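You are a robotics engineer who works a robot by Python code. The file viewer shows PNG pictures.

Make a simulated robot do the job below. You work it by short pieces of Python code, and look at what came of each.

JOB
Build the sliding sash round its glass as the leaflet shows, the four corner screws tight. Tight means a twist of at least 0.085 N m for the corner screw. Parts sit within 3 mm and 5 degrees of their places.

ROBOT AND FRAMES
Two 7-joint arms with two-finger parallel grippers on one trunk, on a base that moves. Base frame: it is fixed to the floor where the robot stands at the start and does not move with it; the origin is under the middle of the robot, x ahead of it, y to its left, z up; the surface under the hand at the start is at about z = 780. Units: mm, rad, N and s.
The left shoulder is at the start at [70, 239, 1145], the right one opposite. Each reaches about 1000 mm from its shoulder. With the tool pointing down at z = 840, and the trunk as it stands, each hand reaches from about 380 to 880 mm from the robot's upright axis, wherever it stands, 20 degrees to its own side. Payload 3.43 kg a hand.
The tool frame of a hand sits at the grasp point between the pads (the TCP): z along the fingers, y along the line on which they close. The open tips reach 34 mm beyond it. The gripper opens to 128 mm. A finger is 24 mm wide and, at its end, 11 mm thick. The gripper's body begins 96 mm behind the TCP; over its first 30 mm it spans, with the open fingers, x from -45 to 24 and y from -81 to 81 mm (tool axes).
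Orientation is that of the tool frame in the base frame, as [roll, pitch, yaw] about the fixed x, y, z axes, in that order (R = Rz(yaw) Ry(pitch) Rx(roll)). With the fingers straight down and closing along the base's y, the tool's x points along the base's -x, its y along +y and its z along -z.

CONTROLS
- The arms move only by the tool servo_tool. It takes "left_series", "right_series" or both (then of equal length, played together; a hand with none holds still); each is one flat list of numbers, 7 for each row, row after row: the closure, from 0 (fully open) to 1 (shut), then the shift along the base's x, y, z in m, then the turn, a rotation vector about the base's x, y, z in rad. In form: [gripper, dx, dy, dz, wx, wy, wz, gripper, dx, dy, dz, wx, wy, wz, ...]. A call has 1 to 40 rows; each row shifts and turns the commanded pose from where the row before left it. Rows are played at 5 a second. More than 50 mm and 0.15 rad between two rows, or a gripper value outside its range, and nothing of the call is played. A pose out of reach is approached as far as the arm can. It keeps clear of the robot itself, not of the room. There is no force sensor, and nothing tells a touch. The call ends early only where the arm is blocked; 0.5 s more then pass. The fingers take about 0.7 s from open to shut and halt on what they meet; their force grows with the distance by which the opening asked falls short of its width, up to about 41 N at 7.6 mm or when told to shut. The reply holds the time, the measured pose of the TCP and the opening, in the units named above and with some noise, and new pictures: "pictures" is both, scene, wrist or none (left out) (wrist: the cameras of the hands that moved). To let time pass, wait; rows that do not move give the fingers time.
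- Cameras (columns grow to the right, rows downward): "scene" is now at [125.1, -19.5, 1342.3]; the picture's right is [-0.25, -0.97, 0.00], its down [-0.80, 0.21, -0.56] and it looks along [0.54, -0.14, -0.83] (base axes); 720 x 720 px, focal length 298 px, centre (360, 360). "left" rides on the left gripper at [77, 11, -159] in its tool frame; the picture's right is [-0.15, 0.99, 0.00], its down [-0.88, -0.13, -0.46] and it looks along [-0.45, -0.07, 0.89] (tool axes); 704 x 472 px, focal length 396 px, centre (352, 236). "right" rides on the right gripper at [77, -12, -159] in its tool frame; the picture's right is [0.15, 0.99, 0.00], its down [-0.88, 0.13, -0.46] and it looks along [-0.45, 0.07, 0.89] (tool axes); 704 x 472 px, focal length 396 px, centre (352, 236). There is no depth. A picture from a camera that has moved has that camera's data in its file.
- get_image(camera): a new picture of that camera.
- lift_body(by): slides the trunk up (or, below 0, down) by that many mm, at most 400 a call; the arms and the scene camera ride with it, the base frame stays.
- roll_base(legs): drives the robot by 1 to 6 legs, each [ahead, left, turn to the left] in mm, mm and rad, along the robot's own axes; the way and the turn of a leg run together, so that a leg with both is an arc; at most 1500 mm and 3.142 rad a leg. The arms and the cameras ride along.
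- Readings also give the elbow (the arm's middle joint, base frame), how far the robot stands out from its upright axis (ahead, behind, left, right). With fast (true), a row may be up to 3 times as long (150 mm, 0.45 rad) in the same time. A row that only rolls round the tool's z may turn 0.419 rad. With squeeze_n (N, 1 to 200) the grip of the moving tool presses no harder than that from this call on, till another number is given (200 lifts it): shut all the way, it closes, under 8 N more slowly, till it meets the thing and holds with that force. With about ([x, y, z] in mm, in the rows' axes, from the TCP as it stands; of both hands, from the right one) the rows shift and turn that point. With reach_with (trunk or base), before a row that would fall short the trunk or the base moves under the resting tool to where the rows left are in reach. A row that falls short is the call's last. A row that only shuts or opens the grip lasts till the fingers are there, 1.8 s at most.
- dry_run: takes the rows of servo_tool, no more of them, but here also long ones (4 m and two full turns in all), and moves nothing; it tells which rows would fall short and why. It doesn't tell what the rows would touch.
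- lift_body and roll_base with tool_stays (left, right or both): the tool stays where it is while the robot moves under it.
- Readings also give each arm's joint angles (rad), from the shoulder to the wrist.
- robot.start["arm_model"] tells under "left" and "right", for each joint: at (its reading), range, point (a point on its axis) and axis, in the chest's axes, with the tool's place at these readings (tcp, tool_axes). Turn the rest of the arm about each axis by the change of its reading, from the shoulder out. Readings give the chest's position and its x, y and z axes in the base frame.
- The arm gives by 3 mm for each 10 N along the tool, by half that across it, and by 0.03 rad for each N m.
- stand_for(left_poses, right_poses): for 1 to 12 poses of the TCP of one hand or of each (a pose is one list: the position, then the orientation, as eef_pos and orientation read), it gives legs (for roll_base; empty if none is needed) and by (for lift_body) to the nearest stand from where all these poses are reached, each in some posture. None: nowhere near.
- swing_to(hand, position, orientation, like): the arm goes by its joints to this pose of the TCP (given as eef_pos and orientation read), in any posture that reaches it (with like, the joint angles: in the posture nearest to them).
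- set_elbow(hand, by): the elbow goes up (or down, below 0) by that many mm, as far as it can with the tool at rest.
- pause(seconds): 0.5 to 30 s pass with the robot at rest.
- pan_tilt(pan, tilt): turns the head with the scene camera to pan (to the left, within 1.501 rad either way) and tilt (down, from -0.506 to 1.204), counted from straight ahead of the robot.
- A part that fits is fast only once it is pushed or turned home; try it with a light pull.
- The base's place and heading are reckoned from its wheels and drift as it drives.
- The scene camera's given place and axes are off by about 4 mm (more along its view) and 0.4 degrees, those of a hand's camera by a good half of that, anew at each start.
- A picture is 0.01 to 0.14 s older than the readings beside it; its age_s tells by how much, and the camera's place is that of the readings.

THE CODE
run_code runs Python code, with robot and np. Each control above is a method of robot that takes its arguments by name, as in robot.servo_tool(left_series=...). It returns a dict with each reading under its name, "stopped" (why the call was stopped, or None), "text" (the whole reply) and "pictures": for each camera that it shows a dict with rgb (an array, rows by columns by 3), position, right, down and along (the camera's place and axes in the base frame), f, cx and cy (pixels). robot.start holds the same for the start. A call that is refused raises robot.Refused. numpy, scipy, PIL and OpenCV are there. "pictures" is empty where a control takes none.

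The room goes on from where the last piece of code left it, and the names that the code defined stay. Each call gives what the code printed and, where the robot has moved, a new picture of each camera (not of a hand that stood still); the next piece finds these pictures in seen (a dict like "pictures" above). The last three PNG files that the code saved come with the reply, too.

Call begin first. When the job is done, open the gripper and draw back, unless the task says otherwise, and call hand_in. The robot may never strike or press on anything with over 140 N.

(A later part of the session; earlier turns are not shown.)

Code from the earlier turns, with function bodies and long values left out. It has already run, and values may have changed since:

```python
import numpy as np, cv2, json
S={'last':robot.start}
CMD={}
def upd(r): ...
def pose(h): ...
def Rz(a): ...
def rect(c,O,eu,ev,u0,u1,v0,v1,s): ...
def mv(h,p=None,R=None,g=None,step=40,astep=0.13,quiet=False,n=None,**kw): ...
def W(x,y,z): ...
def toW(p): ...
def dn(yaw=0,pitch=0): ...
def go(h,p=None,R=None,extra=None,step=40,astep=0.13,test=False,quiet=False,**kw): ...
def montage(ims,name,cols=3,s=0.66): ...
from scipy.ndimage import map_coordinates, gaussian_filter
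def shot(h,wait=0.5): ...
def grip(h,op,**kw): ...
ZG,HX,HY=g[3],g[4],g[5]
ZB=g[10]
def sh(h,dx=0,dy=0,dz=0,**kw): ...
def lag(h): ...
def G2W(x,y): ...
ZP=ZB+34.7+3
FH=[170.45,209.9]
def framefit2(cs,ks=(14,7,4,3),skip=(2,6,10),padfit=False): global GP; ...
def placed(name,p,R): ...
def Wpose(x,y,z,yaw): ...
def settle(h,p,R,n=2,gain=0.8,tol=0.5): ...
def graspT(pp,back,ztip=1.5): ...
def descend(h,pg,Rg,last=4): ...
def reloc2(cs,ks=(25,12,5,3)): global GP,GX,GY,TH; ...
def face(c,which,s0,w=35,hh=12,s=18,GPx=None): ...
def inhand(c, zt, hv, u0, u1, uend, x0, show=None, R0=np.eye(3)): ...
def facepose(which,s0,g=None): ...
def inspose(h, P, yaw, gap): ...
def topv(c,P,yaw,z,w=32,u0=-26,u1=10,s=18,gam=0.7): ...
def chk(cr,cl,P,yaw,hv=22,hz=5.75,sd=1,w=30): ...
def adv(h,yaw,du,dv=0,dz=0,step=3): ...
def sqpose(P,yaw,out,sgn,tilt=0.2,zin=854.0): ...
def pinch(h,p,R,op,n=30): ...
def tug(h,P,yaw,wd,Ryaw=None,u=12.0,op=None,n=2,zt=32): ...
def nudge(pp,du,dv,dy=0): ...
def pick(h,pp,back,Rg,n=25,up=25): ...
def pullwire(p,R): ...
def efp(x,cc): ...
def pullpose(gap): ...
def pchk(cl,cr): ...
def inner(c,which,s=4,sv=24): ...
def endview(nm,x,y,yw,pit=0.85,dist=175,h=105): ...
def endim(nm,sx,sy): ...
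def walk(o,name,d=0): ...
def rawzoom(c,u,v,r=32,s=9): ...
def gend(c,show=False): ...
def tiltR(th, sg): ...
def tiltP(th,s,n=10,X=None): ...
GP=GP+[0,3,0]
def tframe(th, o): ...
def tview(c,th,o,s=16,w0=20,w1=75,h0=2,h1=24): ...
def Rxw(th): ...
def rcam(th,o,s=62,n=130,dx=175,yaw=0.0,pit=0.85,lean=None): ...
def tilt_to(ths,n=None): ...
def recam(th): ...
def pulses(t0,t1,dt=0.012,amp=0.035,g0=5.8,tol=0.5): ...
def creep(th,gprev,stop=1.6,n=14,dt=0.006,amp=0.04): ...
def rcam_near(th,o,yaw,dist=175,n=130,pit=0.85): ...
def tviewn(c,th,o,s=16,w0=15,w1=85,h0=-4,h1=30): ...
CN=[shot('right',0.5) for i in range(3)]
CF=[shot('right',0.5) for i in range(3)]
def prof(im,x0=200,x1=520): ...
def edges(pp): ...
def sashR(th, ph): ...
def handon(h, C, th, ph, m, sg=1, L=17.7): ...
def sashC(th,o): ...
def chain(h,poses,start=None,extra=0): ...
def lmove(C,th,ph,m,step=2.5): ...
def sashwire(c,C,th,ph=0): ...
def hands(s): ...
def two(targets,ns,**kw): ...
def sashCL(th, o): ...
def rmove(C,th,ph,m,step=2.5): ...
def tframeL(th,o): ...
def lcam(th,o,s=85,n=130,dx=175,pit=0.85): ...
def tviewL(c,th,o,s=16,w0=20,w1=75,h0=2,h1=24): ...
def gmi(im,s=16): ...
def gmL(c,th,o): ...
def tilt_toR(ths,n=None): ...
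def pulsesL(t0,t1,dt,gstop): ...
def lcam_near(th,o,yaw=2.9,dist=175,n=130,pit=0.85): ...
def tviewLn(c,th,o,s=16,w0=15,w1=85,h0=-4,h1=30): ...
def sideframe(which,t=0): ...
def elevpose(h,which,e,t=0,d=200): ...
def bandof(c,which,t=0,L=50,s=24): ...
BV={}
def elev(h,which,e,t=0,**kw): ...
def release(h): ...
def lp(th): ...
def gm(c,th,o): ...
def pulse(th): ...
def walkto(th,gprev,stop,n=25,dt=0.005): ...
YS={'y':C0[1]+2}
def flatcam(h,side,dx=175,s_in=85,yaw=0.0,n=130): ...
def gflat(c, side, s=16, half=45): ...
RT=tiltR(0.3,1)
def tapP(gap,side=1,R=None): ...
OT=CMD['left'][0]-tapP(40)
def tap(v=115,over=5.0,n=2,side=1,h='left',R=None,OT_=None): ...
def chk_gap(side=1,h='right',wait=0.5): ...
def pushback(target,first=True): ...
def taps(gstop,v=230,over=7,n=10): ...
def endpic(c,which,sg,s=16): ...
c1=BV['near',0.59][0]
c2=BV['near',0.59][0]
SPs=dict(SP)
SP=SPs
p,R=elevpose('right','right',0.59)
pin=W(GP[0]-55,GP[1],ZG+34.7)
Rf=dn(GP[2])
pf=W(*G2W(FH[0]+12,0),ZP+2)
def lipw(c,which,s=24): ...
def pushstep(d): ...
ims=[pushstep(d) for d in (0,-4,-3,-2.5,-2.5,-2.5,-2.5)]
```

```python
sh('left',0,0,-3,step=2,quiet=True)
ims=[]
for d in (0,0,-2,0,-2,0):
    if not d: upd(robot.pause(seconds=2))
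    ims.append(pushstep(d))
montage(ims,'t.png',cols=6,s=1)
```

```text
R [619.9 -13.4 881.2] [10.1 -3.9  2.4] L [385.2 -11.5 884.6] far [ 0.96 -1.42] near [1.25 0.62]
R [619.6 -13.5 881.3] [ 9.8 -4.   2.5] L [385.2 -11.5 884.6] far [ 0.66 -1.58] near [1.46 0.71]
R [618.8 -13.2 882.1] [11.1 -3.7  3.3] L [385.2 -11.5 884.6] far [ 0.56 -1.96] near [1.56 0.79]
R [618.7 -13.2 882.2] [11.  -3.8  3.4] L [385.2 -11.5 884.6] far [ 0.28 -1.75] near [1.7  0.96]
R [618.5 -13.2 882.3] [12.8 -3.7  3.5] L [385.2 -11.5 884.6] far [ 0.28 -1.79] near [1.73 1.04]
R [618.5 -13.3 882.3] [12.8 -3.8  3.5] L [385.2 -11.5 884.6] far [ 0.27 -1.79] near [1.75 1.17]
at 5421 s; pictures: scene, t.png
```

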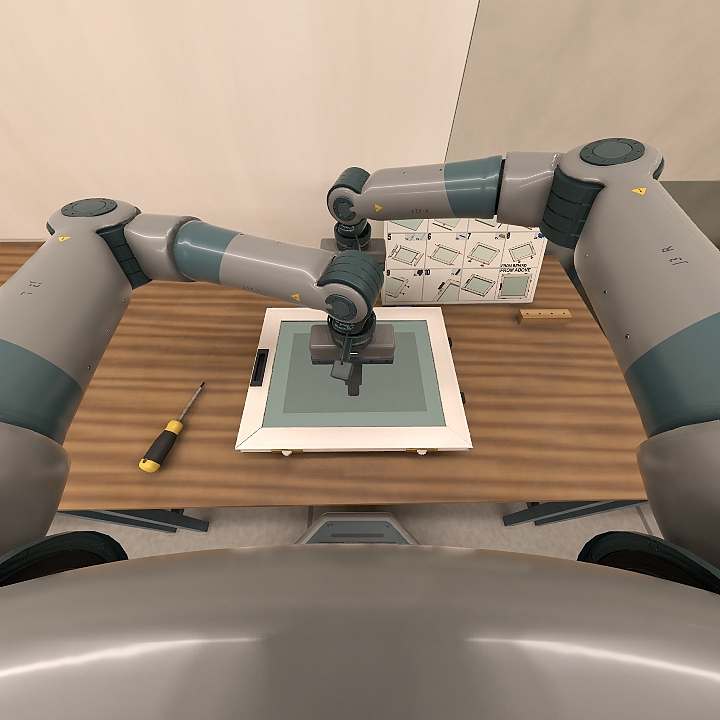

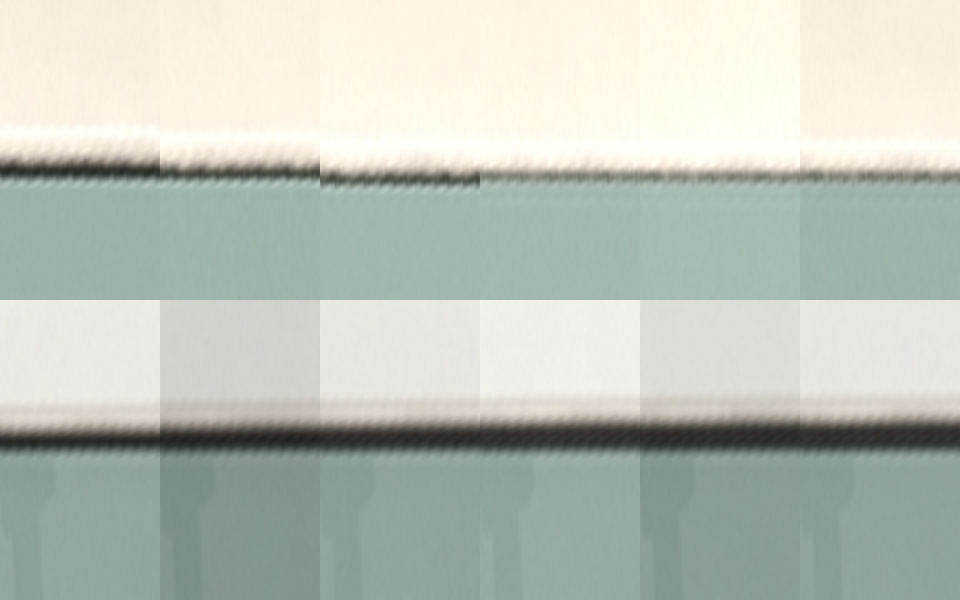

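```python
sh('right',8,0,0,step=2,quiet=True);sh('right',10,0,0,step=3,quiet=True);pushstep(0)
sh('left',0,0,16,step=3,quiet=True);sh('left',0,0,50,quiet=True);sh('right',0,0,70,quiet=True);grip('right',0)
go('left',W(440,330,1000),RT,extra=0,quiet=True)
go('right',W(470,-60,1090),dn(0,0.0),extra=0,quiet=True);c1=shot('right')
go('right',W(560,-20,1090),dn(0,0.0),extra=0,quiet=True);c2=shot('right')
framefit2([c1,c2],skip=());SP={'C':np.r_[GP[:2],ZB],'th':0.0};YS['y']=GP[1]
ims=[elev('right','far',0.59,t=90),elev('right','far',0.59,t=-60),elev('right','far',0.3,t=-60)]
SPs=dict(SP);SP={'C':sashC(0.30,-8.5),'th':0.30}
print('far at first, lifted',[np.round(bandof(c,'far',t=t,L=35)[:3],3) for c in CF[:1] for t in (125,60,0)])
SP=SPs
montage(ims,'t.png',cols=3,s=1)
```

```text
R [624.6 -13.5 879.7] [ 0.9 -4.   0.9] L [385.1 -11.6 884.6] far [ 0.25 -1.08] near [1.72 1.08]
extra 0 left hand would fall short: row 11, 12, 13, 14, 15, 16, 17, 18, 19, 20, 21, 22, 23, 24, 25 (row 11: joint 7 at its end (1 is at the shoulder); short by 9.0 mm and 0.087 rad; another posture of the arm reaches the last pose; with reach_with the robot looks for a place from which the rows are in reach)
Traceback (most recent call last):
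  File "code471", line 3, in <module>
    go('left',W(440,330,1000),RT,extra=0,quiet=True)
    ~~^^^^^^^^^^^^^^^^^^^^^^^^^^^^^^^^^^^^^^^^^^^^^^
  File "code15", line 34, in go
    raise RuntimeError('not in reach')
RuntimeError: not in reach
at 5429 s; pictures: scene, right, left
```

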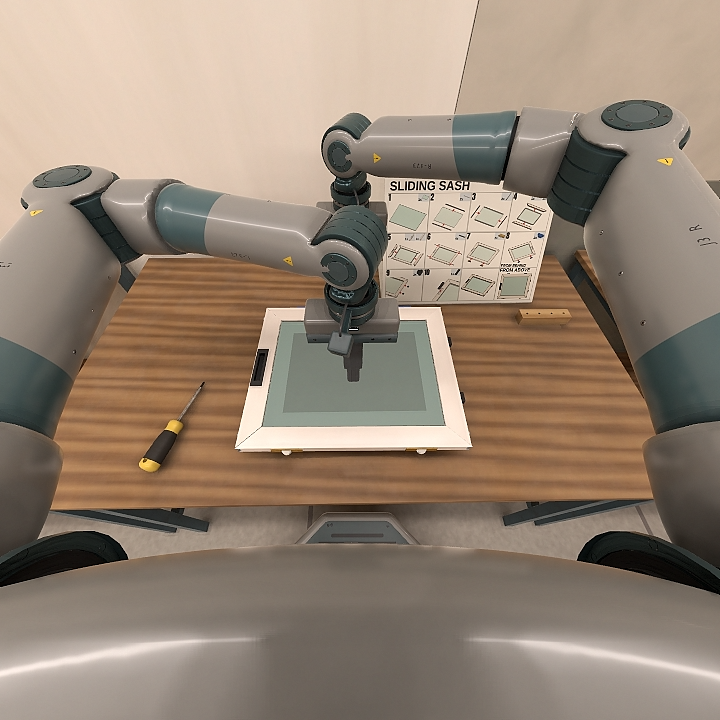

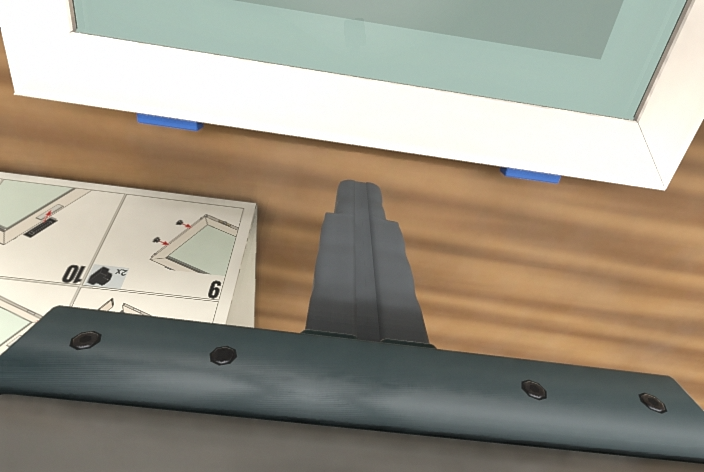

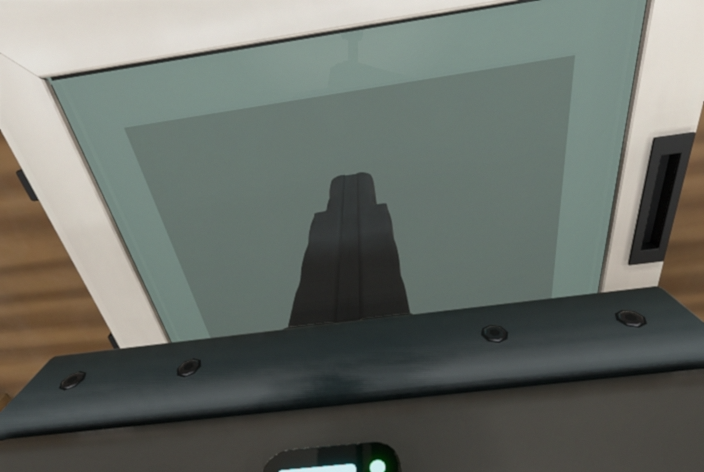

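```python
go('left',W(420,250,1020),dn(0),extra=0,quiet=True)
go('left',W(440,330,1000),RT,extra=-1)
go('right',W(470,-60,1090),dn(0,0.0),extra=0,quiet=True);c1=shot('right')
go('right',W(560,-20,1090),dn(0,0.0),extra=0,quiet=True);c2=shot('right')
framefit2([c1,c2],skip=());SP={'C':np.r_[GP[:2],ZB],'th':0.0};YS['y']=GP[1]
ims=[elev('right','far',0.59,t=90),elev('right','far',0.59,t=-60),elev('right','far',0.3,t=-60)]
SPs=dict(SP);SP={'C':sashC(0.30,-8.5),'th':0.30}
print('far at first, lifted',[np.round(bandof(c,'far',t=t,L=35)[:3],3) for c in CF[:1] for t in (125,60,0)])
SP=SPs
montage(ims,'t.png',cols=3,s=1)
```

```text
left W [ 441.   328.2 1006.5] err [ 1.  -1.8  6.5] [-0.003  0.007  0.002] q [ 1.14  1.46 -1.39  1.83 -0.34  1.13 -0.12] t 5437.4
fit [438.3128 -13.9792  -0.004 ] +- [0.129 0.127 0.001] res 0.32 [(0, 0, 19), (0, 1, 18), (0, 2, 26), (1, 0, 10), (1, 1, 25), (1, 2, 16)]
rel jig [-1.1801 -0.5555 -0.004 ]
far 0.59 [array([1.6  , 0.043, 0.679]), array([1.603, 0.045, 0.679])]
far 0.59 [array([1.576, 0.017, 0.682]), array([1.577, 0.017, 0.685])]
far 0.3 [array([2.238, 0.013, 0.311]), array([2.231, 0.012, 0.31 ])]
far at first, lifted [array([1.792, 0.087, 0.66 ]), array([1.907, 0.038, 0.66 ]), array([2.045, 0.016, 0.66 ])]
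at 5454 s; pictures: scene, right, left, t.png
```

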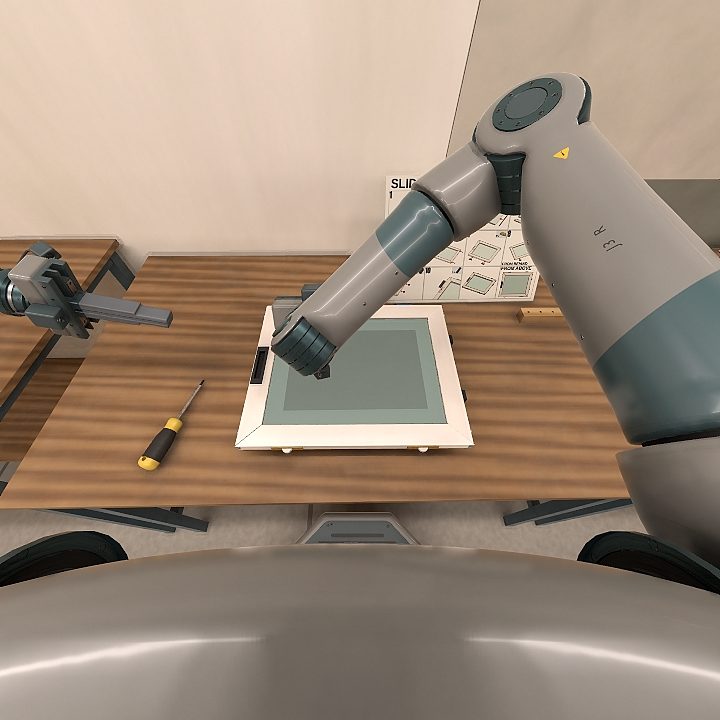

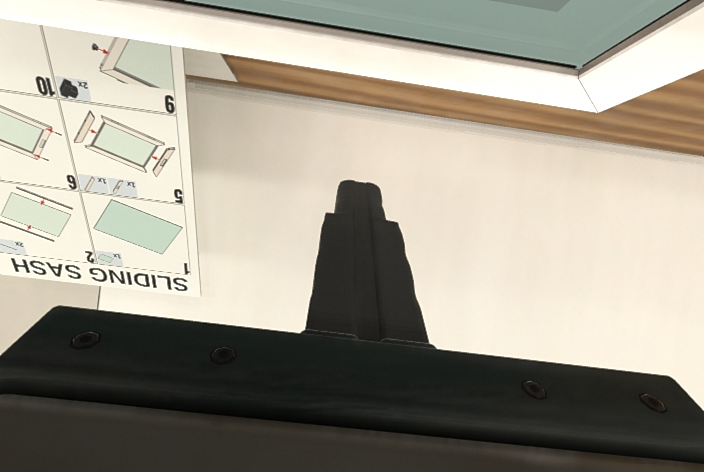

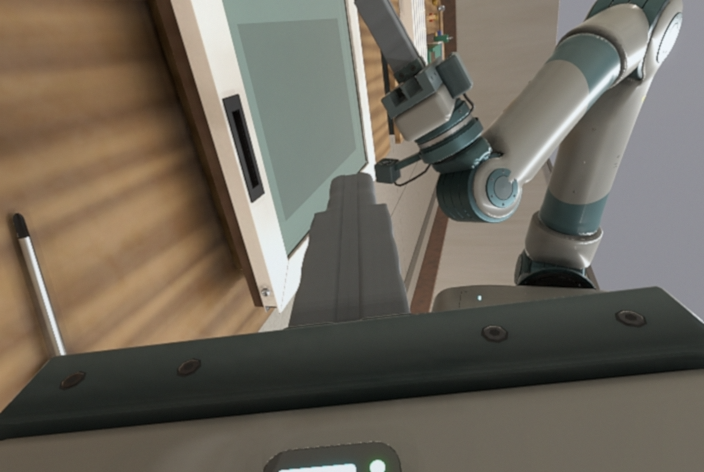

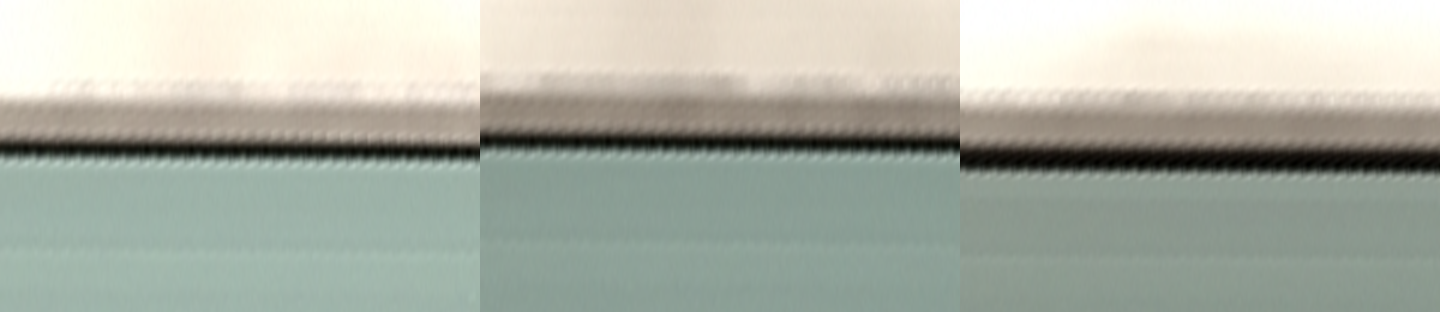

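```python
p,R=elevpose('right','far',0.59,0);go('right',p+W(-60,0,70),R,extra=0,quiet=True)
p,R=elevpose('right','near',0.59,-60);go('right',p+W(30,0,70),R,extra=1,quiet=True)
elev('right','near',0.59,t=-60,extra=0);elev('right','near',0.3,t=-60,extra=0)
p,R=elevpose('right','near',0.59,-60);go('right',p+W(30,0,70),R,extra=0,quiet=True)
p,R=flatcam('right',1,s_in=100);go('right',p+W(-60,-60,80),R,quiet=True);go('right',p,R,extra=0,quiet=True)
g0=chk_gap();i0=YS['a'][3]
go('left',tapP(45)+W(0,0,40),RT,extra=0,quiet=True);go('left',tapP(40)+OT,RT,extra=0,step=10,quiet=True);settle('left',tapP(40),RT)
OT=CMD['left'][0]-tapP(40)
for i in range(2):
    tap(v=230,over=7);g=chk_gap()
    if g0-g>0.4: break
montage([i0,YS['a'][3]],'t.png',cols=2,s=1)
```

```text
near 0.59 [array([2.716, 0.034, 0.658]), array([2.721, 0.034, 0.659])]
near 0.3 [array([2.572, 0.011, 0.315]), array([2.571, 0.011, 0.315])]
extra 0 right hand would fall short: row 18, 19, 20, 21, 22, 23, 24, 25, 26, 27, 28 (row 18: joint 3, 7 at its end (1 is at the shoulder); short by 7.0 mm and 0.122 rad; another posture of the arm reaches the last pose; with reach_with the robot looks for a place from which the rows are in reach)
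gap 2.00 sash dy -0.2 y-GY -0.7 h 14.4
left W [438.9 268.9 865.8] err [ 0.5  0.  -0.4] [ 0.005 -0.007 -0.001]
gap 2.11 sash dy 4.6 y-GY -3.1 h 14.2
gap 2.16 sash dy 2.7 y-GY -7.4 h 14.3
at 5488 s; pictures: scene, right, left, t.png
```

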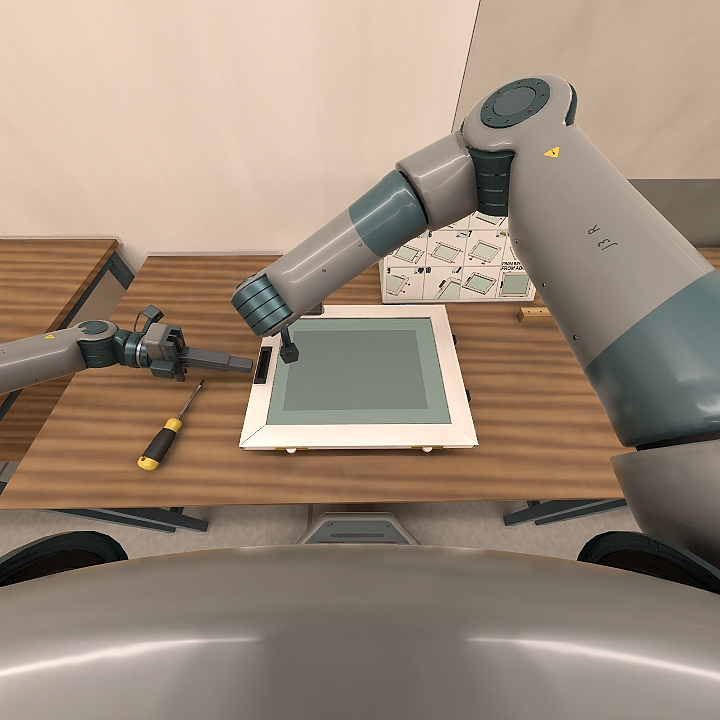

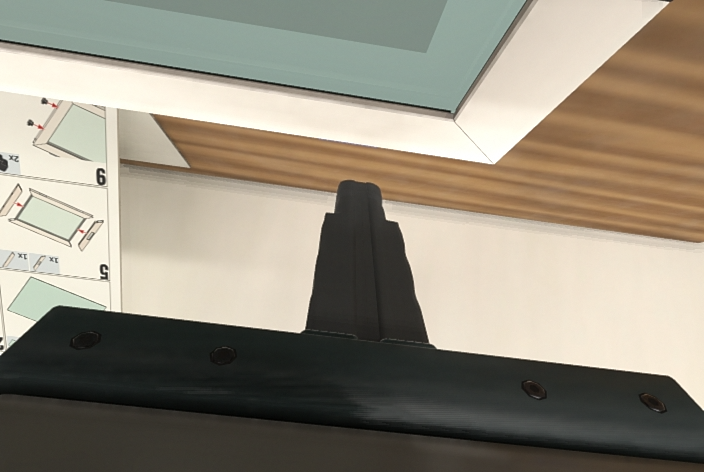

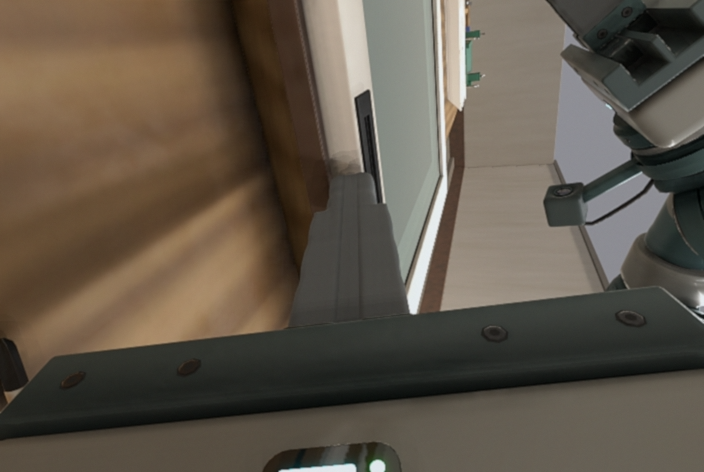

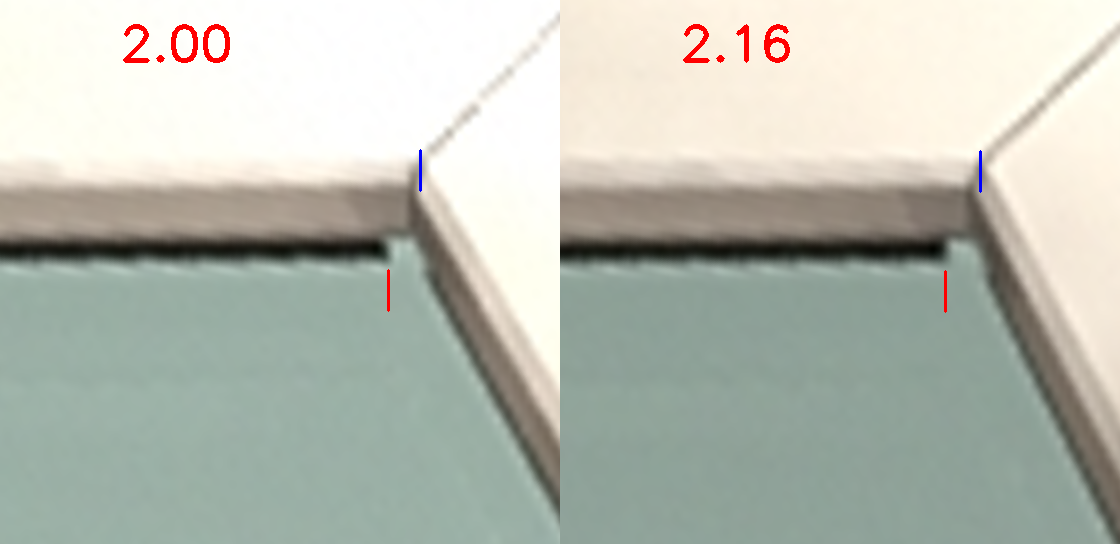

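```python
sh('left',0,40,0,quiet=True);sh('left',0,30,130,quiet=True)
sh('right',0,-40,60,quiet=True)
go('right',W(470,-60,1090),dn(0,0.0),extra=0,quiet=True);c1=shot('right')
go('right',W(560,-20,1090),dn(0,0.0),extra=0,quiet=True);c2=shot('right')
GP[1]=YS['y'];framefit2([c1,c2],skip=());SP={'C':np.r_[GP[:2],ZB],'th':0.0};YS['y']=GP[1]
go('right',W(380,-250,1000),dn(0),extra=0,quiet=True);grip('right',70,squeeze_n=200)
Rn=dn(GP[2]+np.pi);pn_=W(*G2W(-FH[0]-12,0),ZP+2);pin=W(GP[0]+55,GP[1],ZG+34.7)
print(go('right',W(380,-250,1000),Rn,test=True),S['last']['right_joint angles'])
print(go('left',pin+W(0,120,110),dn(np.pi),test=True))
```

```text
fit [438.2769 -20.9231  -0.0025] +- [0.142 0.113 0.001] res 0.46 [(0, 0, 19), (0, 1, 19), (0, 2, 25), (1, 0, 10), (1, 1, 26), (1, 2, 16)]
rel jig [-1.2161 -7.4994 -0.0025]
extra 0 right hand would fall short: row 12, 13, 14, 15, 16, 17, 18, 19, 20, 21, 22, 23, 24, 25 (row 12: joint 6, 7 at its end (1 is at the shoulder); short by 1.0 mm and 0.122 rad; another posture of the arm reaches the last pose; with reach_with the robot looks for a place from which the rows are in reach)
ok extra 1
True [1.906, 0.935, -1.756, 2.395, -1.374, 1.484, -1.728]
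ok extra 0
True
at 5498 s; pictures: scene, right, left
```

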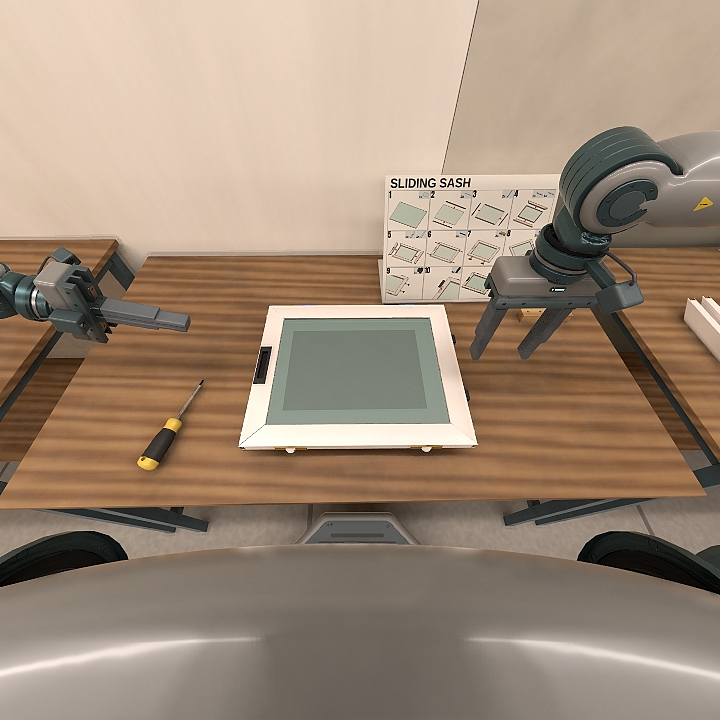

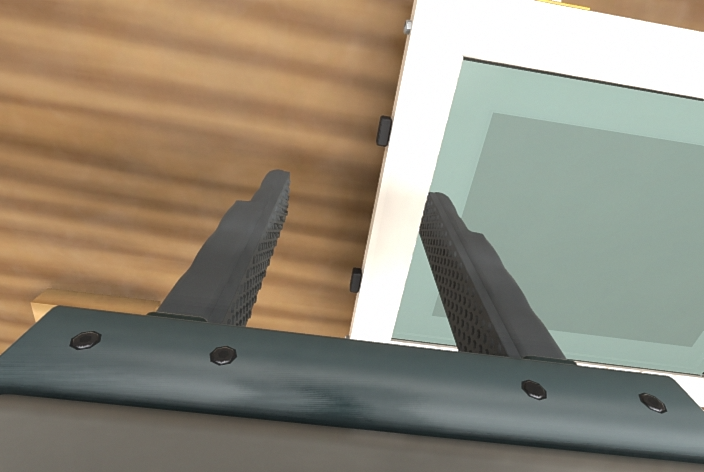

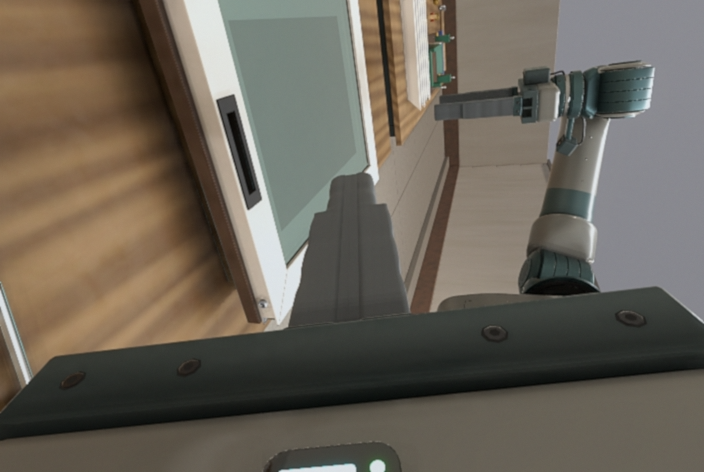

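```python
go('left',pin+W(0,120,110),dn(np.pi),extra=0,quiet=True)
go('right',W(380,-250,1000),Rn,extra=1,quiet=True)
go('left',pin+W(0,0,14),dn(np.pi),extra=0,step=20,quiet=True);settle('left',pin+W(0,0,6),dn(np.pi),n=2)
go('right',W(300,-120,980),Rn,extra=0,quiet=True)
go('right',pn_+W(-9,0,60),Rn,extra=0,quiet=True);settle('right',pn_+W(-9,0,40),Rn,n=1);mv('right',CMD['right'][0]+W(0,0,-40),step=10,quiet=True);settle('right',pn_+W(-6,0,0),Rn,n=1)
z0=toW(pose('left')[0]-CMD['left'][0])[2]
sh('left',0,0,884.6-toW(pose('left')[0])[2],step=2,quiet=True)
for i in range(4):
    sh('left',0,0,-2.8,step=2,quiet=True);print(toW(pose('left')[0]).round(1),lag('left')[2]-z0)
def pushstep2(d,w=0.5):
    if d: sh('right',d,0,0,step=1.5,quiet=True)
    cr=shot('right',w);cl=shot('left',0);a=lipw(cl,'far');b=lipw(cr,'near');PS.append(np.vstack([a[1],b[1]]))
    print('R',toW(pose('right')[0]).round(1),lag('right'),'far',a[0].round(2),'near',b[0].round(2));return a[0][0],b[0][0]
PS=[];f0,n0=pushstep2(0)
for d in (4,3,2.5,2.5,2.5):
    f,n=pushstep2(d)
    if n0-n>0.2: break
montage(PS,'t.png',cols=6,s=1)
```

```text
left W [492.5 -20.7 891.2] err [-0.8  0.3 -0.1] [-0.003  0.    -0.001]
extra 0 right hand would fall short: row 3, 4 (row 3: joint 4 at its end (1 is at the shoulder); short by 11.0 mm and 0.0 rad; the last pose is in reach with the trunk moved by -50.0 mm; with reach_with the robot looks for a place from which the rows are in reach)
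Traceback (most recent call last):
  File "code475", line 4, in <module>
    go('right',W(300,-120,980),Rn,extra=0,quiet=True)
    ~~^^^^^^^^^^^^^^^^^^^^^^^^^^^^^^^^^^^^^^^^^^^^^^^
  File "code15", line 34, in go
    raise RuntimeError('not in reach')
RuntimeError: not in reach
at 5513 s; pictures: scene, right, left
```

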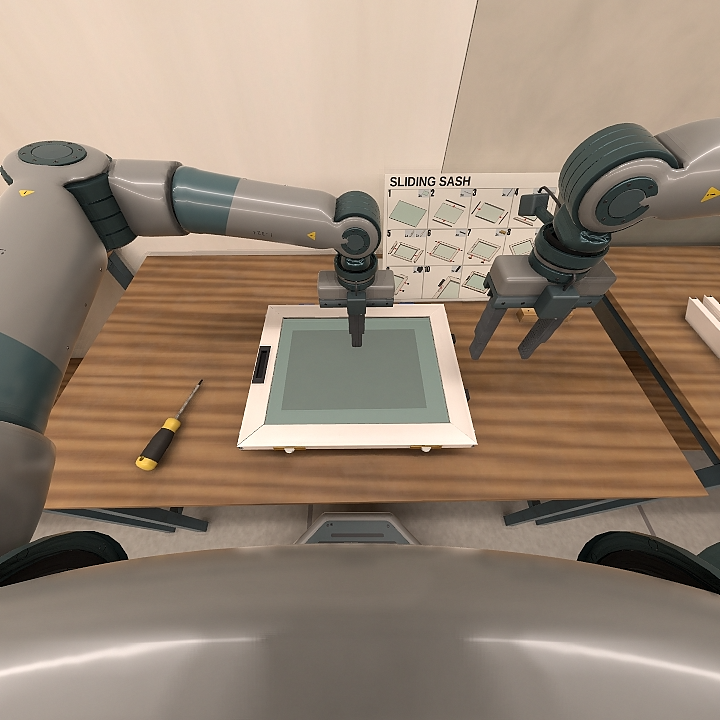

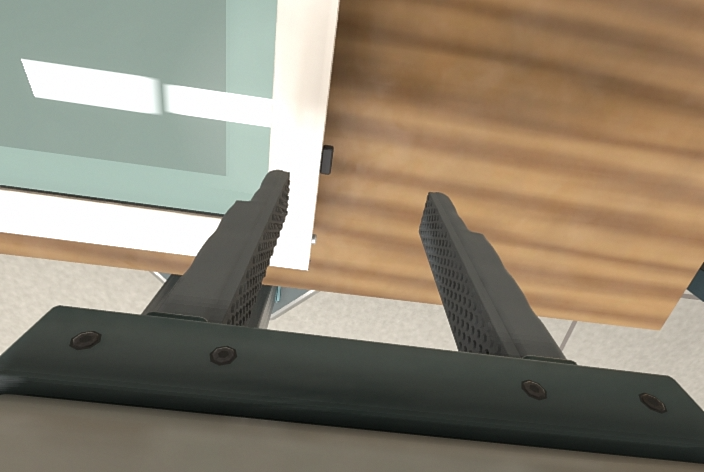

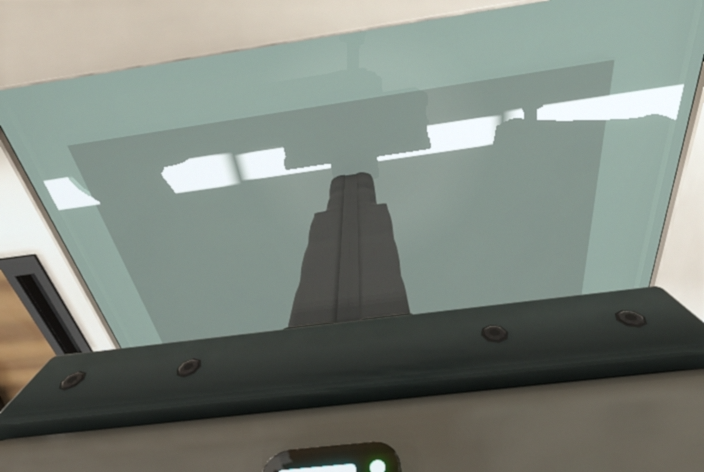

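```python
wp=[(W(350,-200,960),Rn),(W(305,-60,945),Rn),(pn_+W(-9,0,60),Rn),(pn_+W(-9,0,0),Rn),(pn_+W(12,0,0),Rn)]
t=chain('right',wp);print(t);assert 'every row' in t
for p,R in wp[:3]: go('right',p,R,extra=0,quiet=True)
settle('right',pn_+W(-9,0,40),Rn,n=1);mv('right',CMD['right'][0]+W(0,0,-40),step=10,quiet=True);settle('right',pn_+W(-6,0,0),Rn,n=1)
z0=toW(pose('left')[0]-CMD['left'][0])[2];print(toW(pose('left')[0]))
sh('left',0,0,884.6-toW(pose('left')[0])[2],step=2,quiet=True)
for i in range(4):
    sh('left',0,0,-2.8,step=2,quiet=True);print(toW(pose('left')[0]).round(1),lag('left')[2]-z0)
def pushstep2(d,w=0.5):
    if d: sh('right',d,0,0,step=1.5,quiet=True)
    cr=shot('right',w);cl=shot('left',0);a=lipw(cl,'far');b=lipw(cr,'near');PS.append(np.vstack([a[1],b[1]]))
    print('R',toW(pose('right')[0]).round(1),lag('right'),'far',a[0].round(2),'near',b[0].round(2));return a[0][0],b[0][0]
PS=[];f0,n0=pushstep2(0)
for d in (4,3,2.5,2.5,2.5):
    f,n=pushstep2(d)
    if n0-n>0.25: break
montage(PS,'t.png',cols=6,s=1)
```

```text
every row is in reach
right W [246.7 -21.6 923.5] err [-0.2 -1.1  4.3] [ 0.003  0.002 -0.004]
right W [249.1 -22.7 878.1] err [-0.8 -2.2 -1.1] [ 0.002  0.002 -0.002]
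[491.3703 -19.4649 890.7   ]
[491.9 -20.9 885.3] 3.511182295427716
[491.9 -20.9 885.3] 6.311182295427717
[492.  -21.  885.3] 9.111182295427716
[491.9 -21.  885.3] 11.911182295427714
R [247.8 -22.4 878.8] [-0.7 -5.   1.2] far [ 0.04 -0.83] near [2.08 0.  ]
R [252.6 -22.1 878.1] [ 0.1 -4.7  0.5] far [ 0.04 -0.85] near [2.08 0.  ]
R [253.8 -21.7 878.9] [-1.7 -4.3  1.3] far [ 0.04 -0.81] near [2.34 1.08]
R [254.  -21.7 878.9] [-4.  -4.3  1.3] far [ 0.05 -0.75] near [2.34 1.12]
R [255.6 -21.7 878.7] [-4.9 -4.3  1.1] far [ 0.09 -0.71] near [2.38 0.29]
R [255.8 -21.7 878.7] [-7.2 -4.2  1.1] far [ 0.16 -0.62] near [ 2.45 -0.04]
at 5532 s; pictures: scene, right, left, t.png
```

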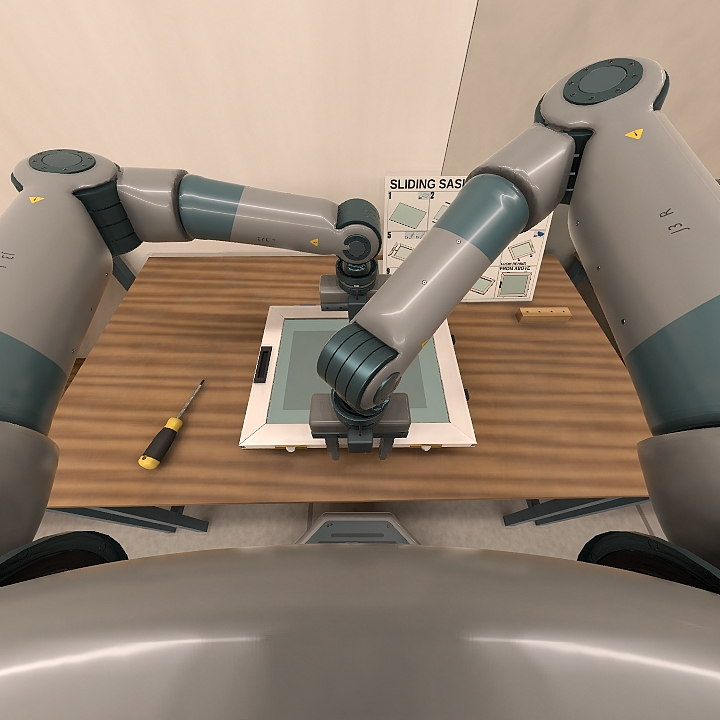

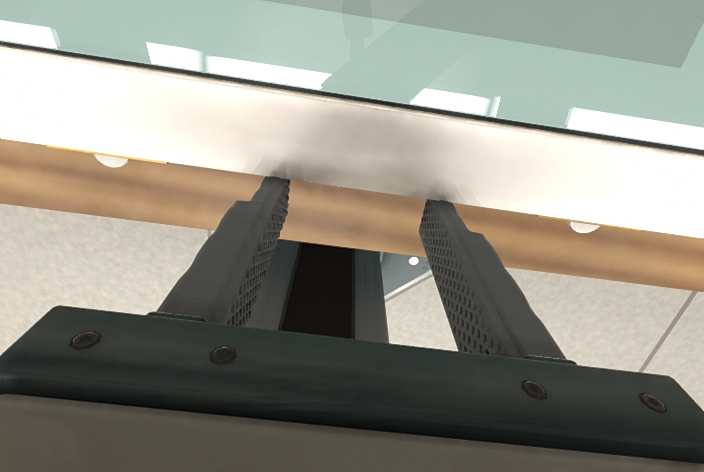

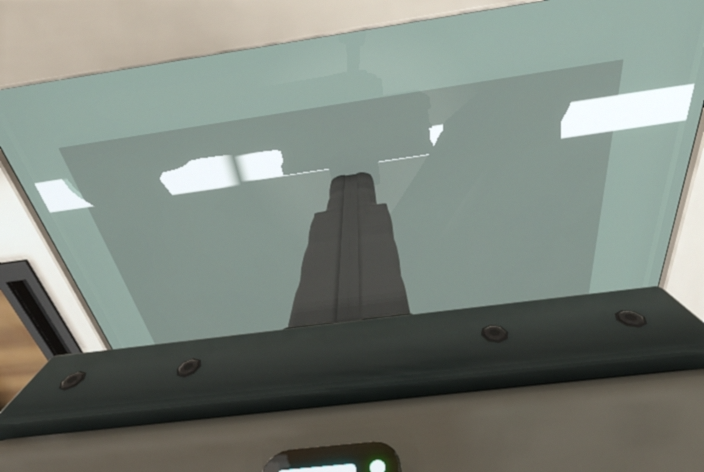

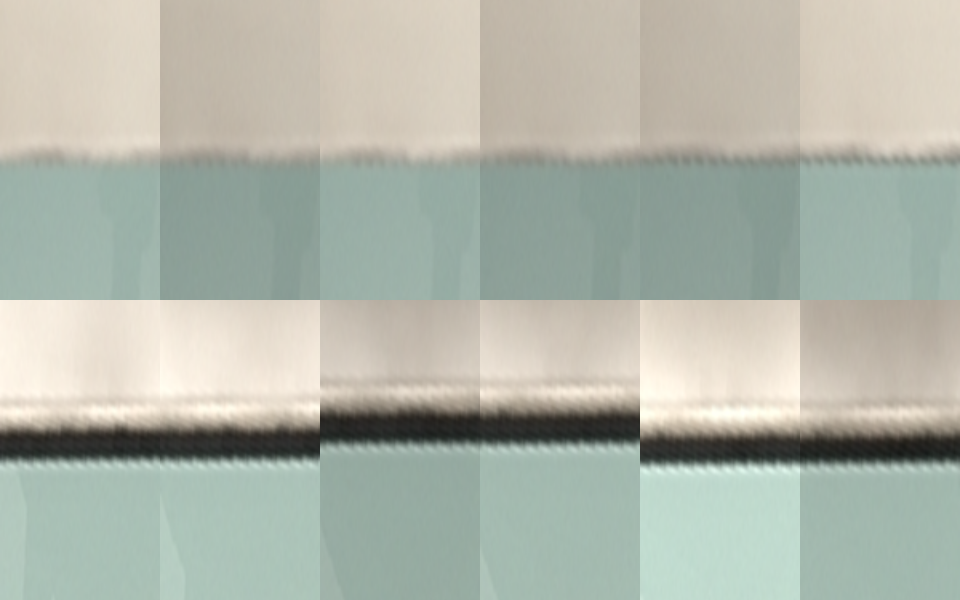

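```python
PS=[]
for i in range(16):
    f,n=pushstep2(1.5 if i in (0,4) else 0,1.0)
    if f>0.72: break
sh('right',-12,0,0,step=4,quiet=True);sh('right',-4,0,0,step=4,quiet=True);pushstep2(0)
montage(PS[-6:],'t.png',cols=6,s=1)
```

```text
R [256.1 -21.7 878.8] [-8.4 -4.3  1.2] far [ 0.24 -0.58] near [ 2.29 -0.17]
R [257.3 -22.9 880.6] [-7.1 -5.5  3. ] far [ 0.3  -0.54] near [ 2.34 -1.  ]
R [257.4 -22.9 880.6] [-7.  -5.5  3. ] far [ 0.36 -0.52] near [ 2.24 -1.08]
R [257.5 -22.9 880.6] [-6.9 -5.5  3. ] far [ 0.41 -0.46] near [ 2.11 -1.12]
R [257.8 -22.9 880.7] [-8.1 -5.5  3.1] far [ 0.51 -0.42] near [ 1.98 -1.17]
R [257.  -22.  878.8] [-9.  -4.6  1.2] far [ 0.57 -0.38] near [ 2.   -0.58]
R [257.1 -22.  878.7] [-8.9 -4.6  1.1] far [ 0.66 -0.33] near [ 1.79 -0.62]
R [257.2 -22.  878.7] [-8.8 -4.5  1.1] far [ 0.75 -0.29] near [ 1.85 -0.67]
R [251.2 -21.7 877.8] [ 1.2 -4.3  0.2] far [ 0.8  -0.17] near [ 0.92 -1.25]
at 5542 s; pictures: scene, right, t.png
```

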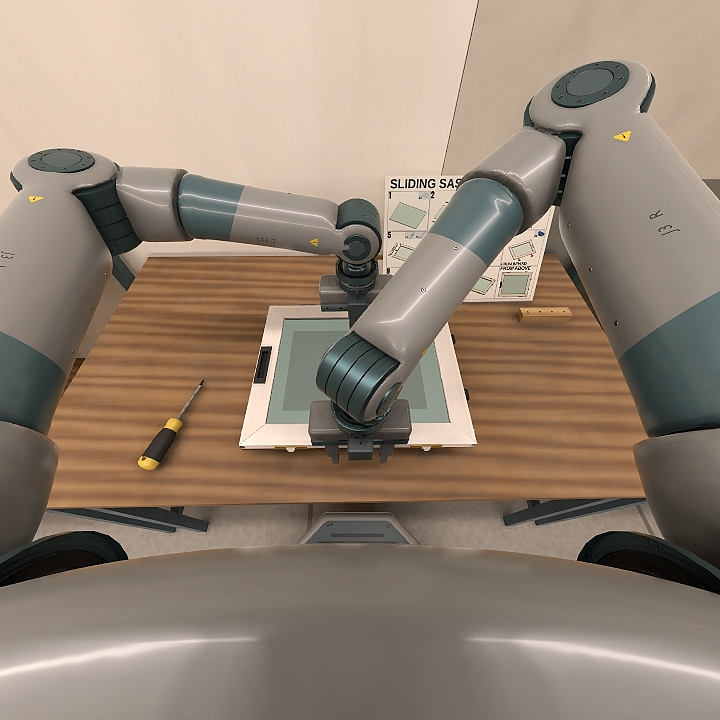

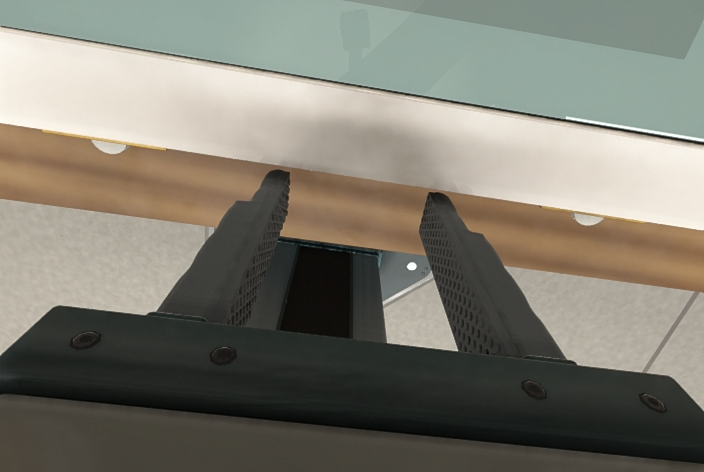

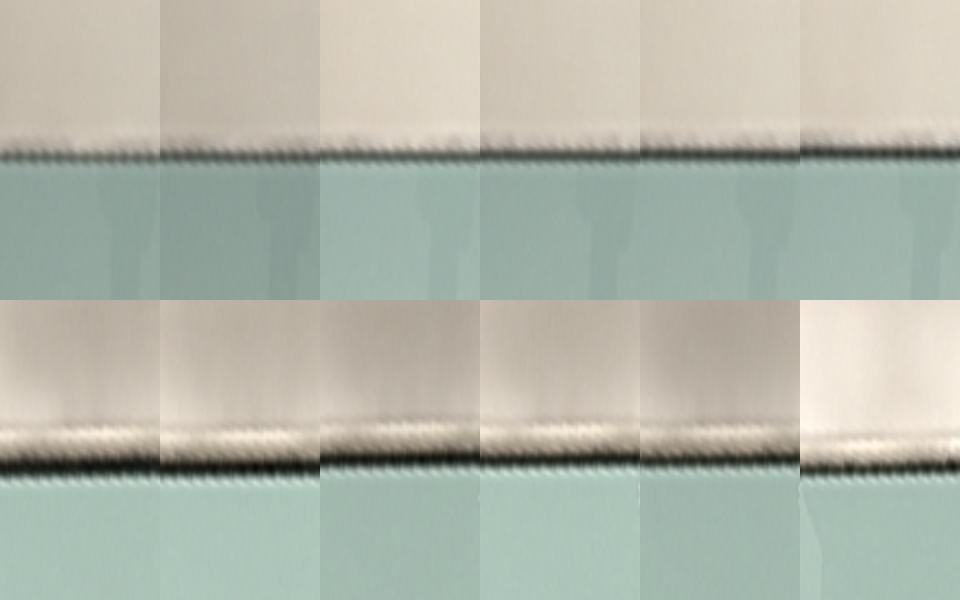

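```python
sh('left',0,0,14,step=3,quiet=True);sh('left',0,0,60,quiet=True);sh('right',0,0,60,quiet=True)
go('right',W(305,-60,945),Rn,extra=0,quiet=True)
go('left',W(480,200,1000),dn(np.pi),extra=0,quiet=True);go('left',W(440,330,1000),RT,extra=0,quiet=True)
go('right',W(370,-100,990),Rn,extra=0,quiet=True);grip('right',0)
elev('right','near',0.59,t=-110,extra=0);n1=BV['near',0.59][0];elev('right','near',0.59,t=110,extra=0);n2=BV['near',0.59][0]
p,R=elevpose('right','near',0.59,-60);go('right',p+W(30,0,70),R,extra=0,quiet=True)
p,R=elevpose('right','far',0.59,110);go('right',p+W(-60,0,70),R,extra=-1,quiet=True)
elev('right','far',0.59,t=110,extra=0);f1=BV['far',0.59][0];elev('right','far',0.59,t=-110,extra=0);f2=BV['far',0.59][0]
montage([endpic(f2,'far',-1),endpic(f1,'far',1),endpic(n2,'near',1),endpic(n1,'near',-1)],'t.png',cols=2,s=1)
```

```text
near 0.59 [array([2.09 , 0.056, 0.674]), array([2.084, 0.059, 0.674])]
near 0.59 [array([1.61 , 0.07 , 0.661]), array([1.609, 0.066, 0.661])]
far 0.59 [array([2.188, 0.065, 0.687]), array([2.193, 0.066, 0.688])]
far 0.59 [array([2.049, 0.037, 0.679]), array([2.048, 0.041, 0.681])]
at 5577 s; pictures: scene, right, left, t.png
```

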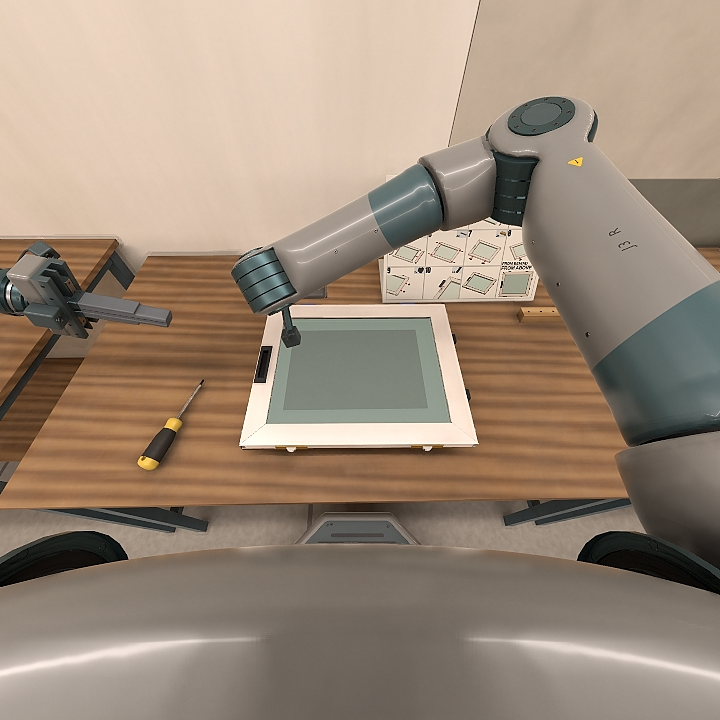

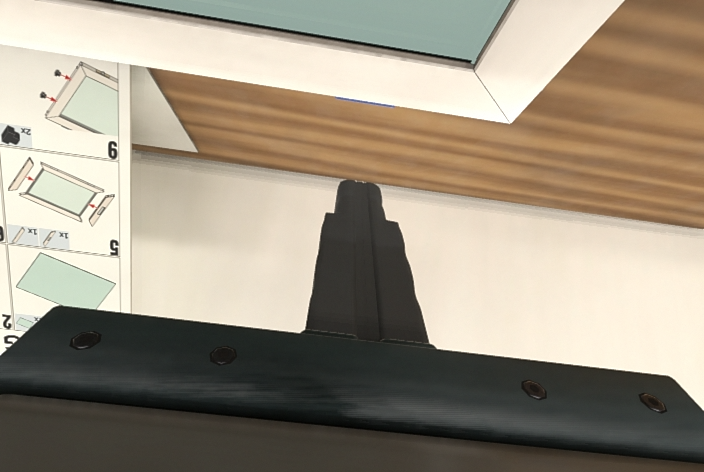

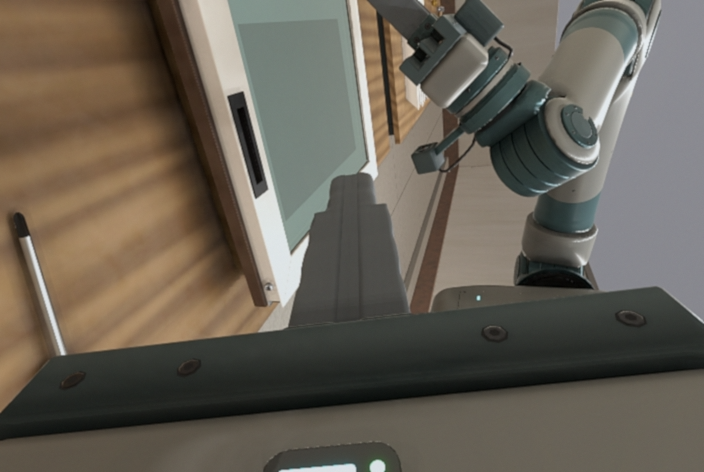

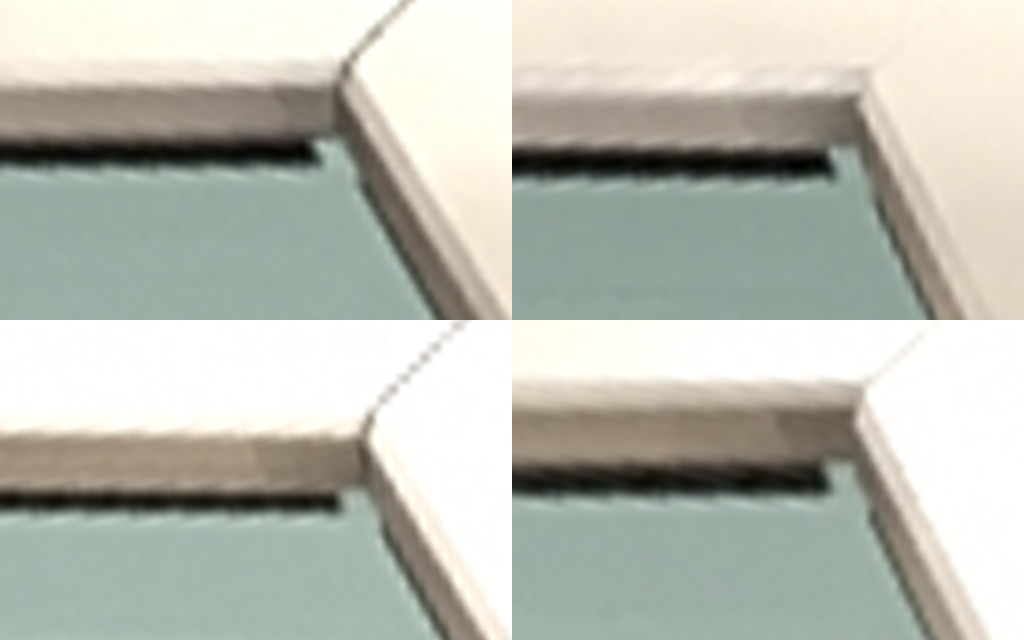

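```python
p,R=flatcam('right',1,s_in=100);go('right',p+W(0,0,30),R,extra=0,quiet=True);go('right',p,R,extra=0,quiet=True)
g0=chk_gap();i0=YS['a'][3]
go('left',tapP(45)+W(0,0,40),RT,extra=0,quiet=True);go('left',tapP(40)+OT,RT,extra=0,step=10,quiet=True);settle('left',tapP(40),RT)
OT=CMD['left'][0]-tapP(40)
for i in range(3):
    tap(v=230,over=7);g=chk_gap()
    if g0-g>0.35: break
montage([i0,YS['a'][3]],'t.png',cols=2,s=1)
```

```text
gap 1.88 sash dy -0.4 y-GY -7.9 h 14.1
left W [438.7 262.2 865.3] err [ 0.4  0.5 -0.9] [ 0.002 -0.002 -0.004]
gap 1.93 sash dy 2.3 y-GY -12.6 h 14.6
gap 1.94 sash dy 4.8 y-GY -14.8 h 15.9
gap 1.84 sash dy 5.9 y-GY -15.8 h 15.9
at 5594 s; pictures: scene, right, left, t.png
```

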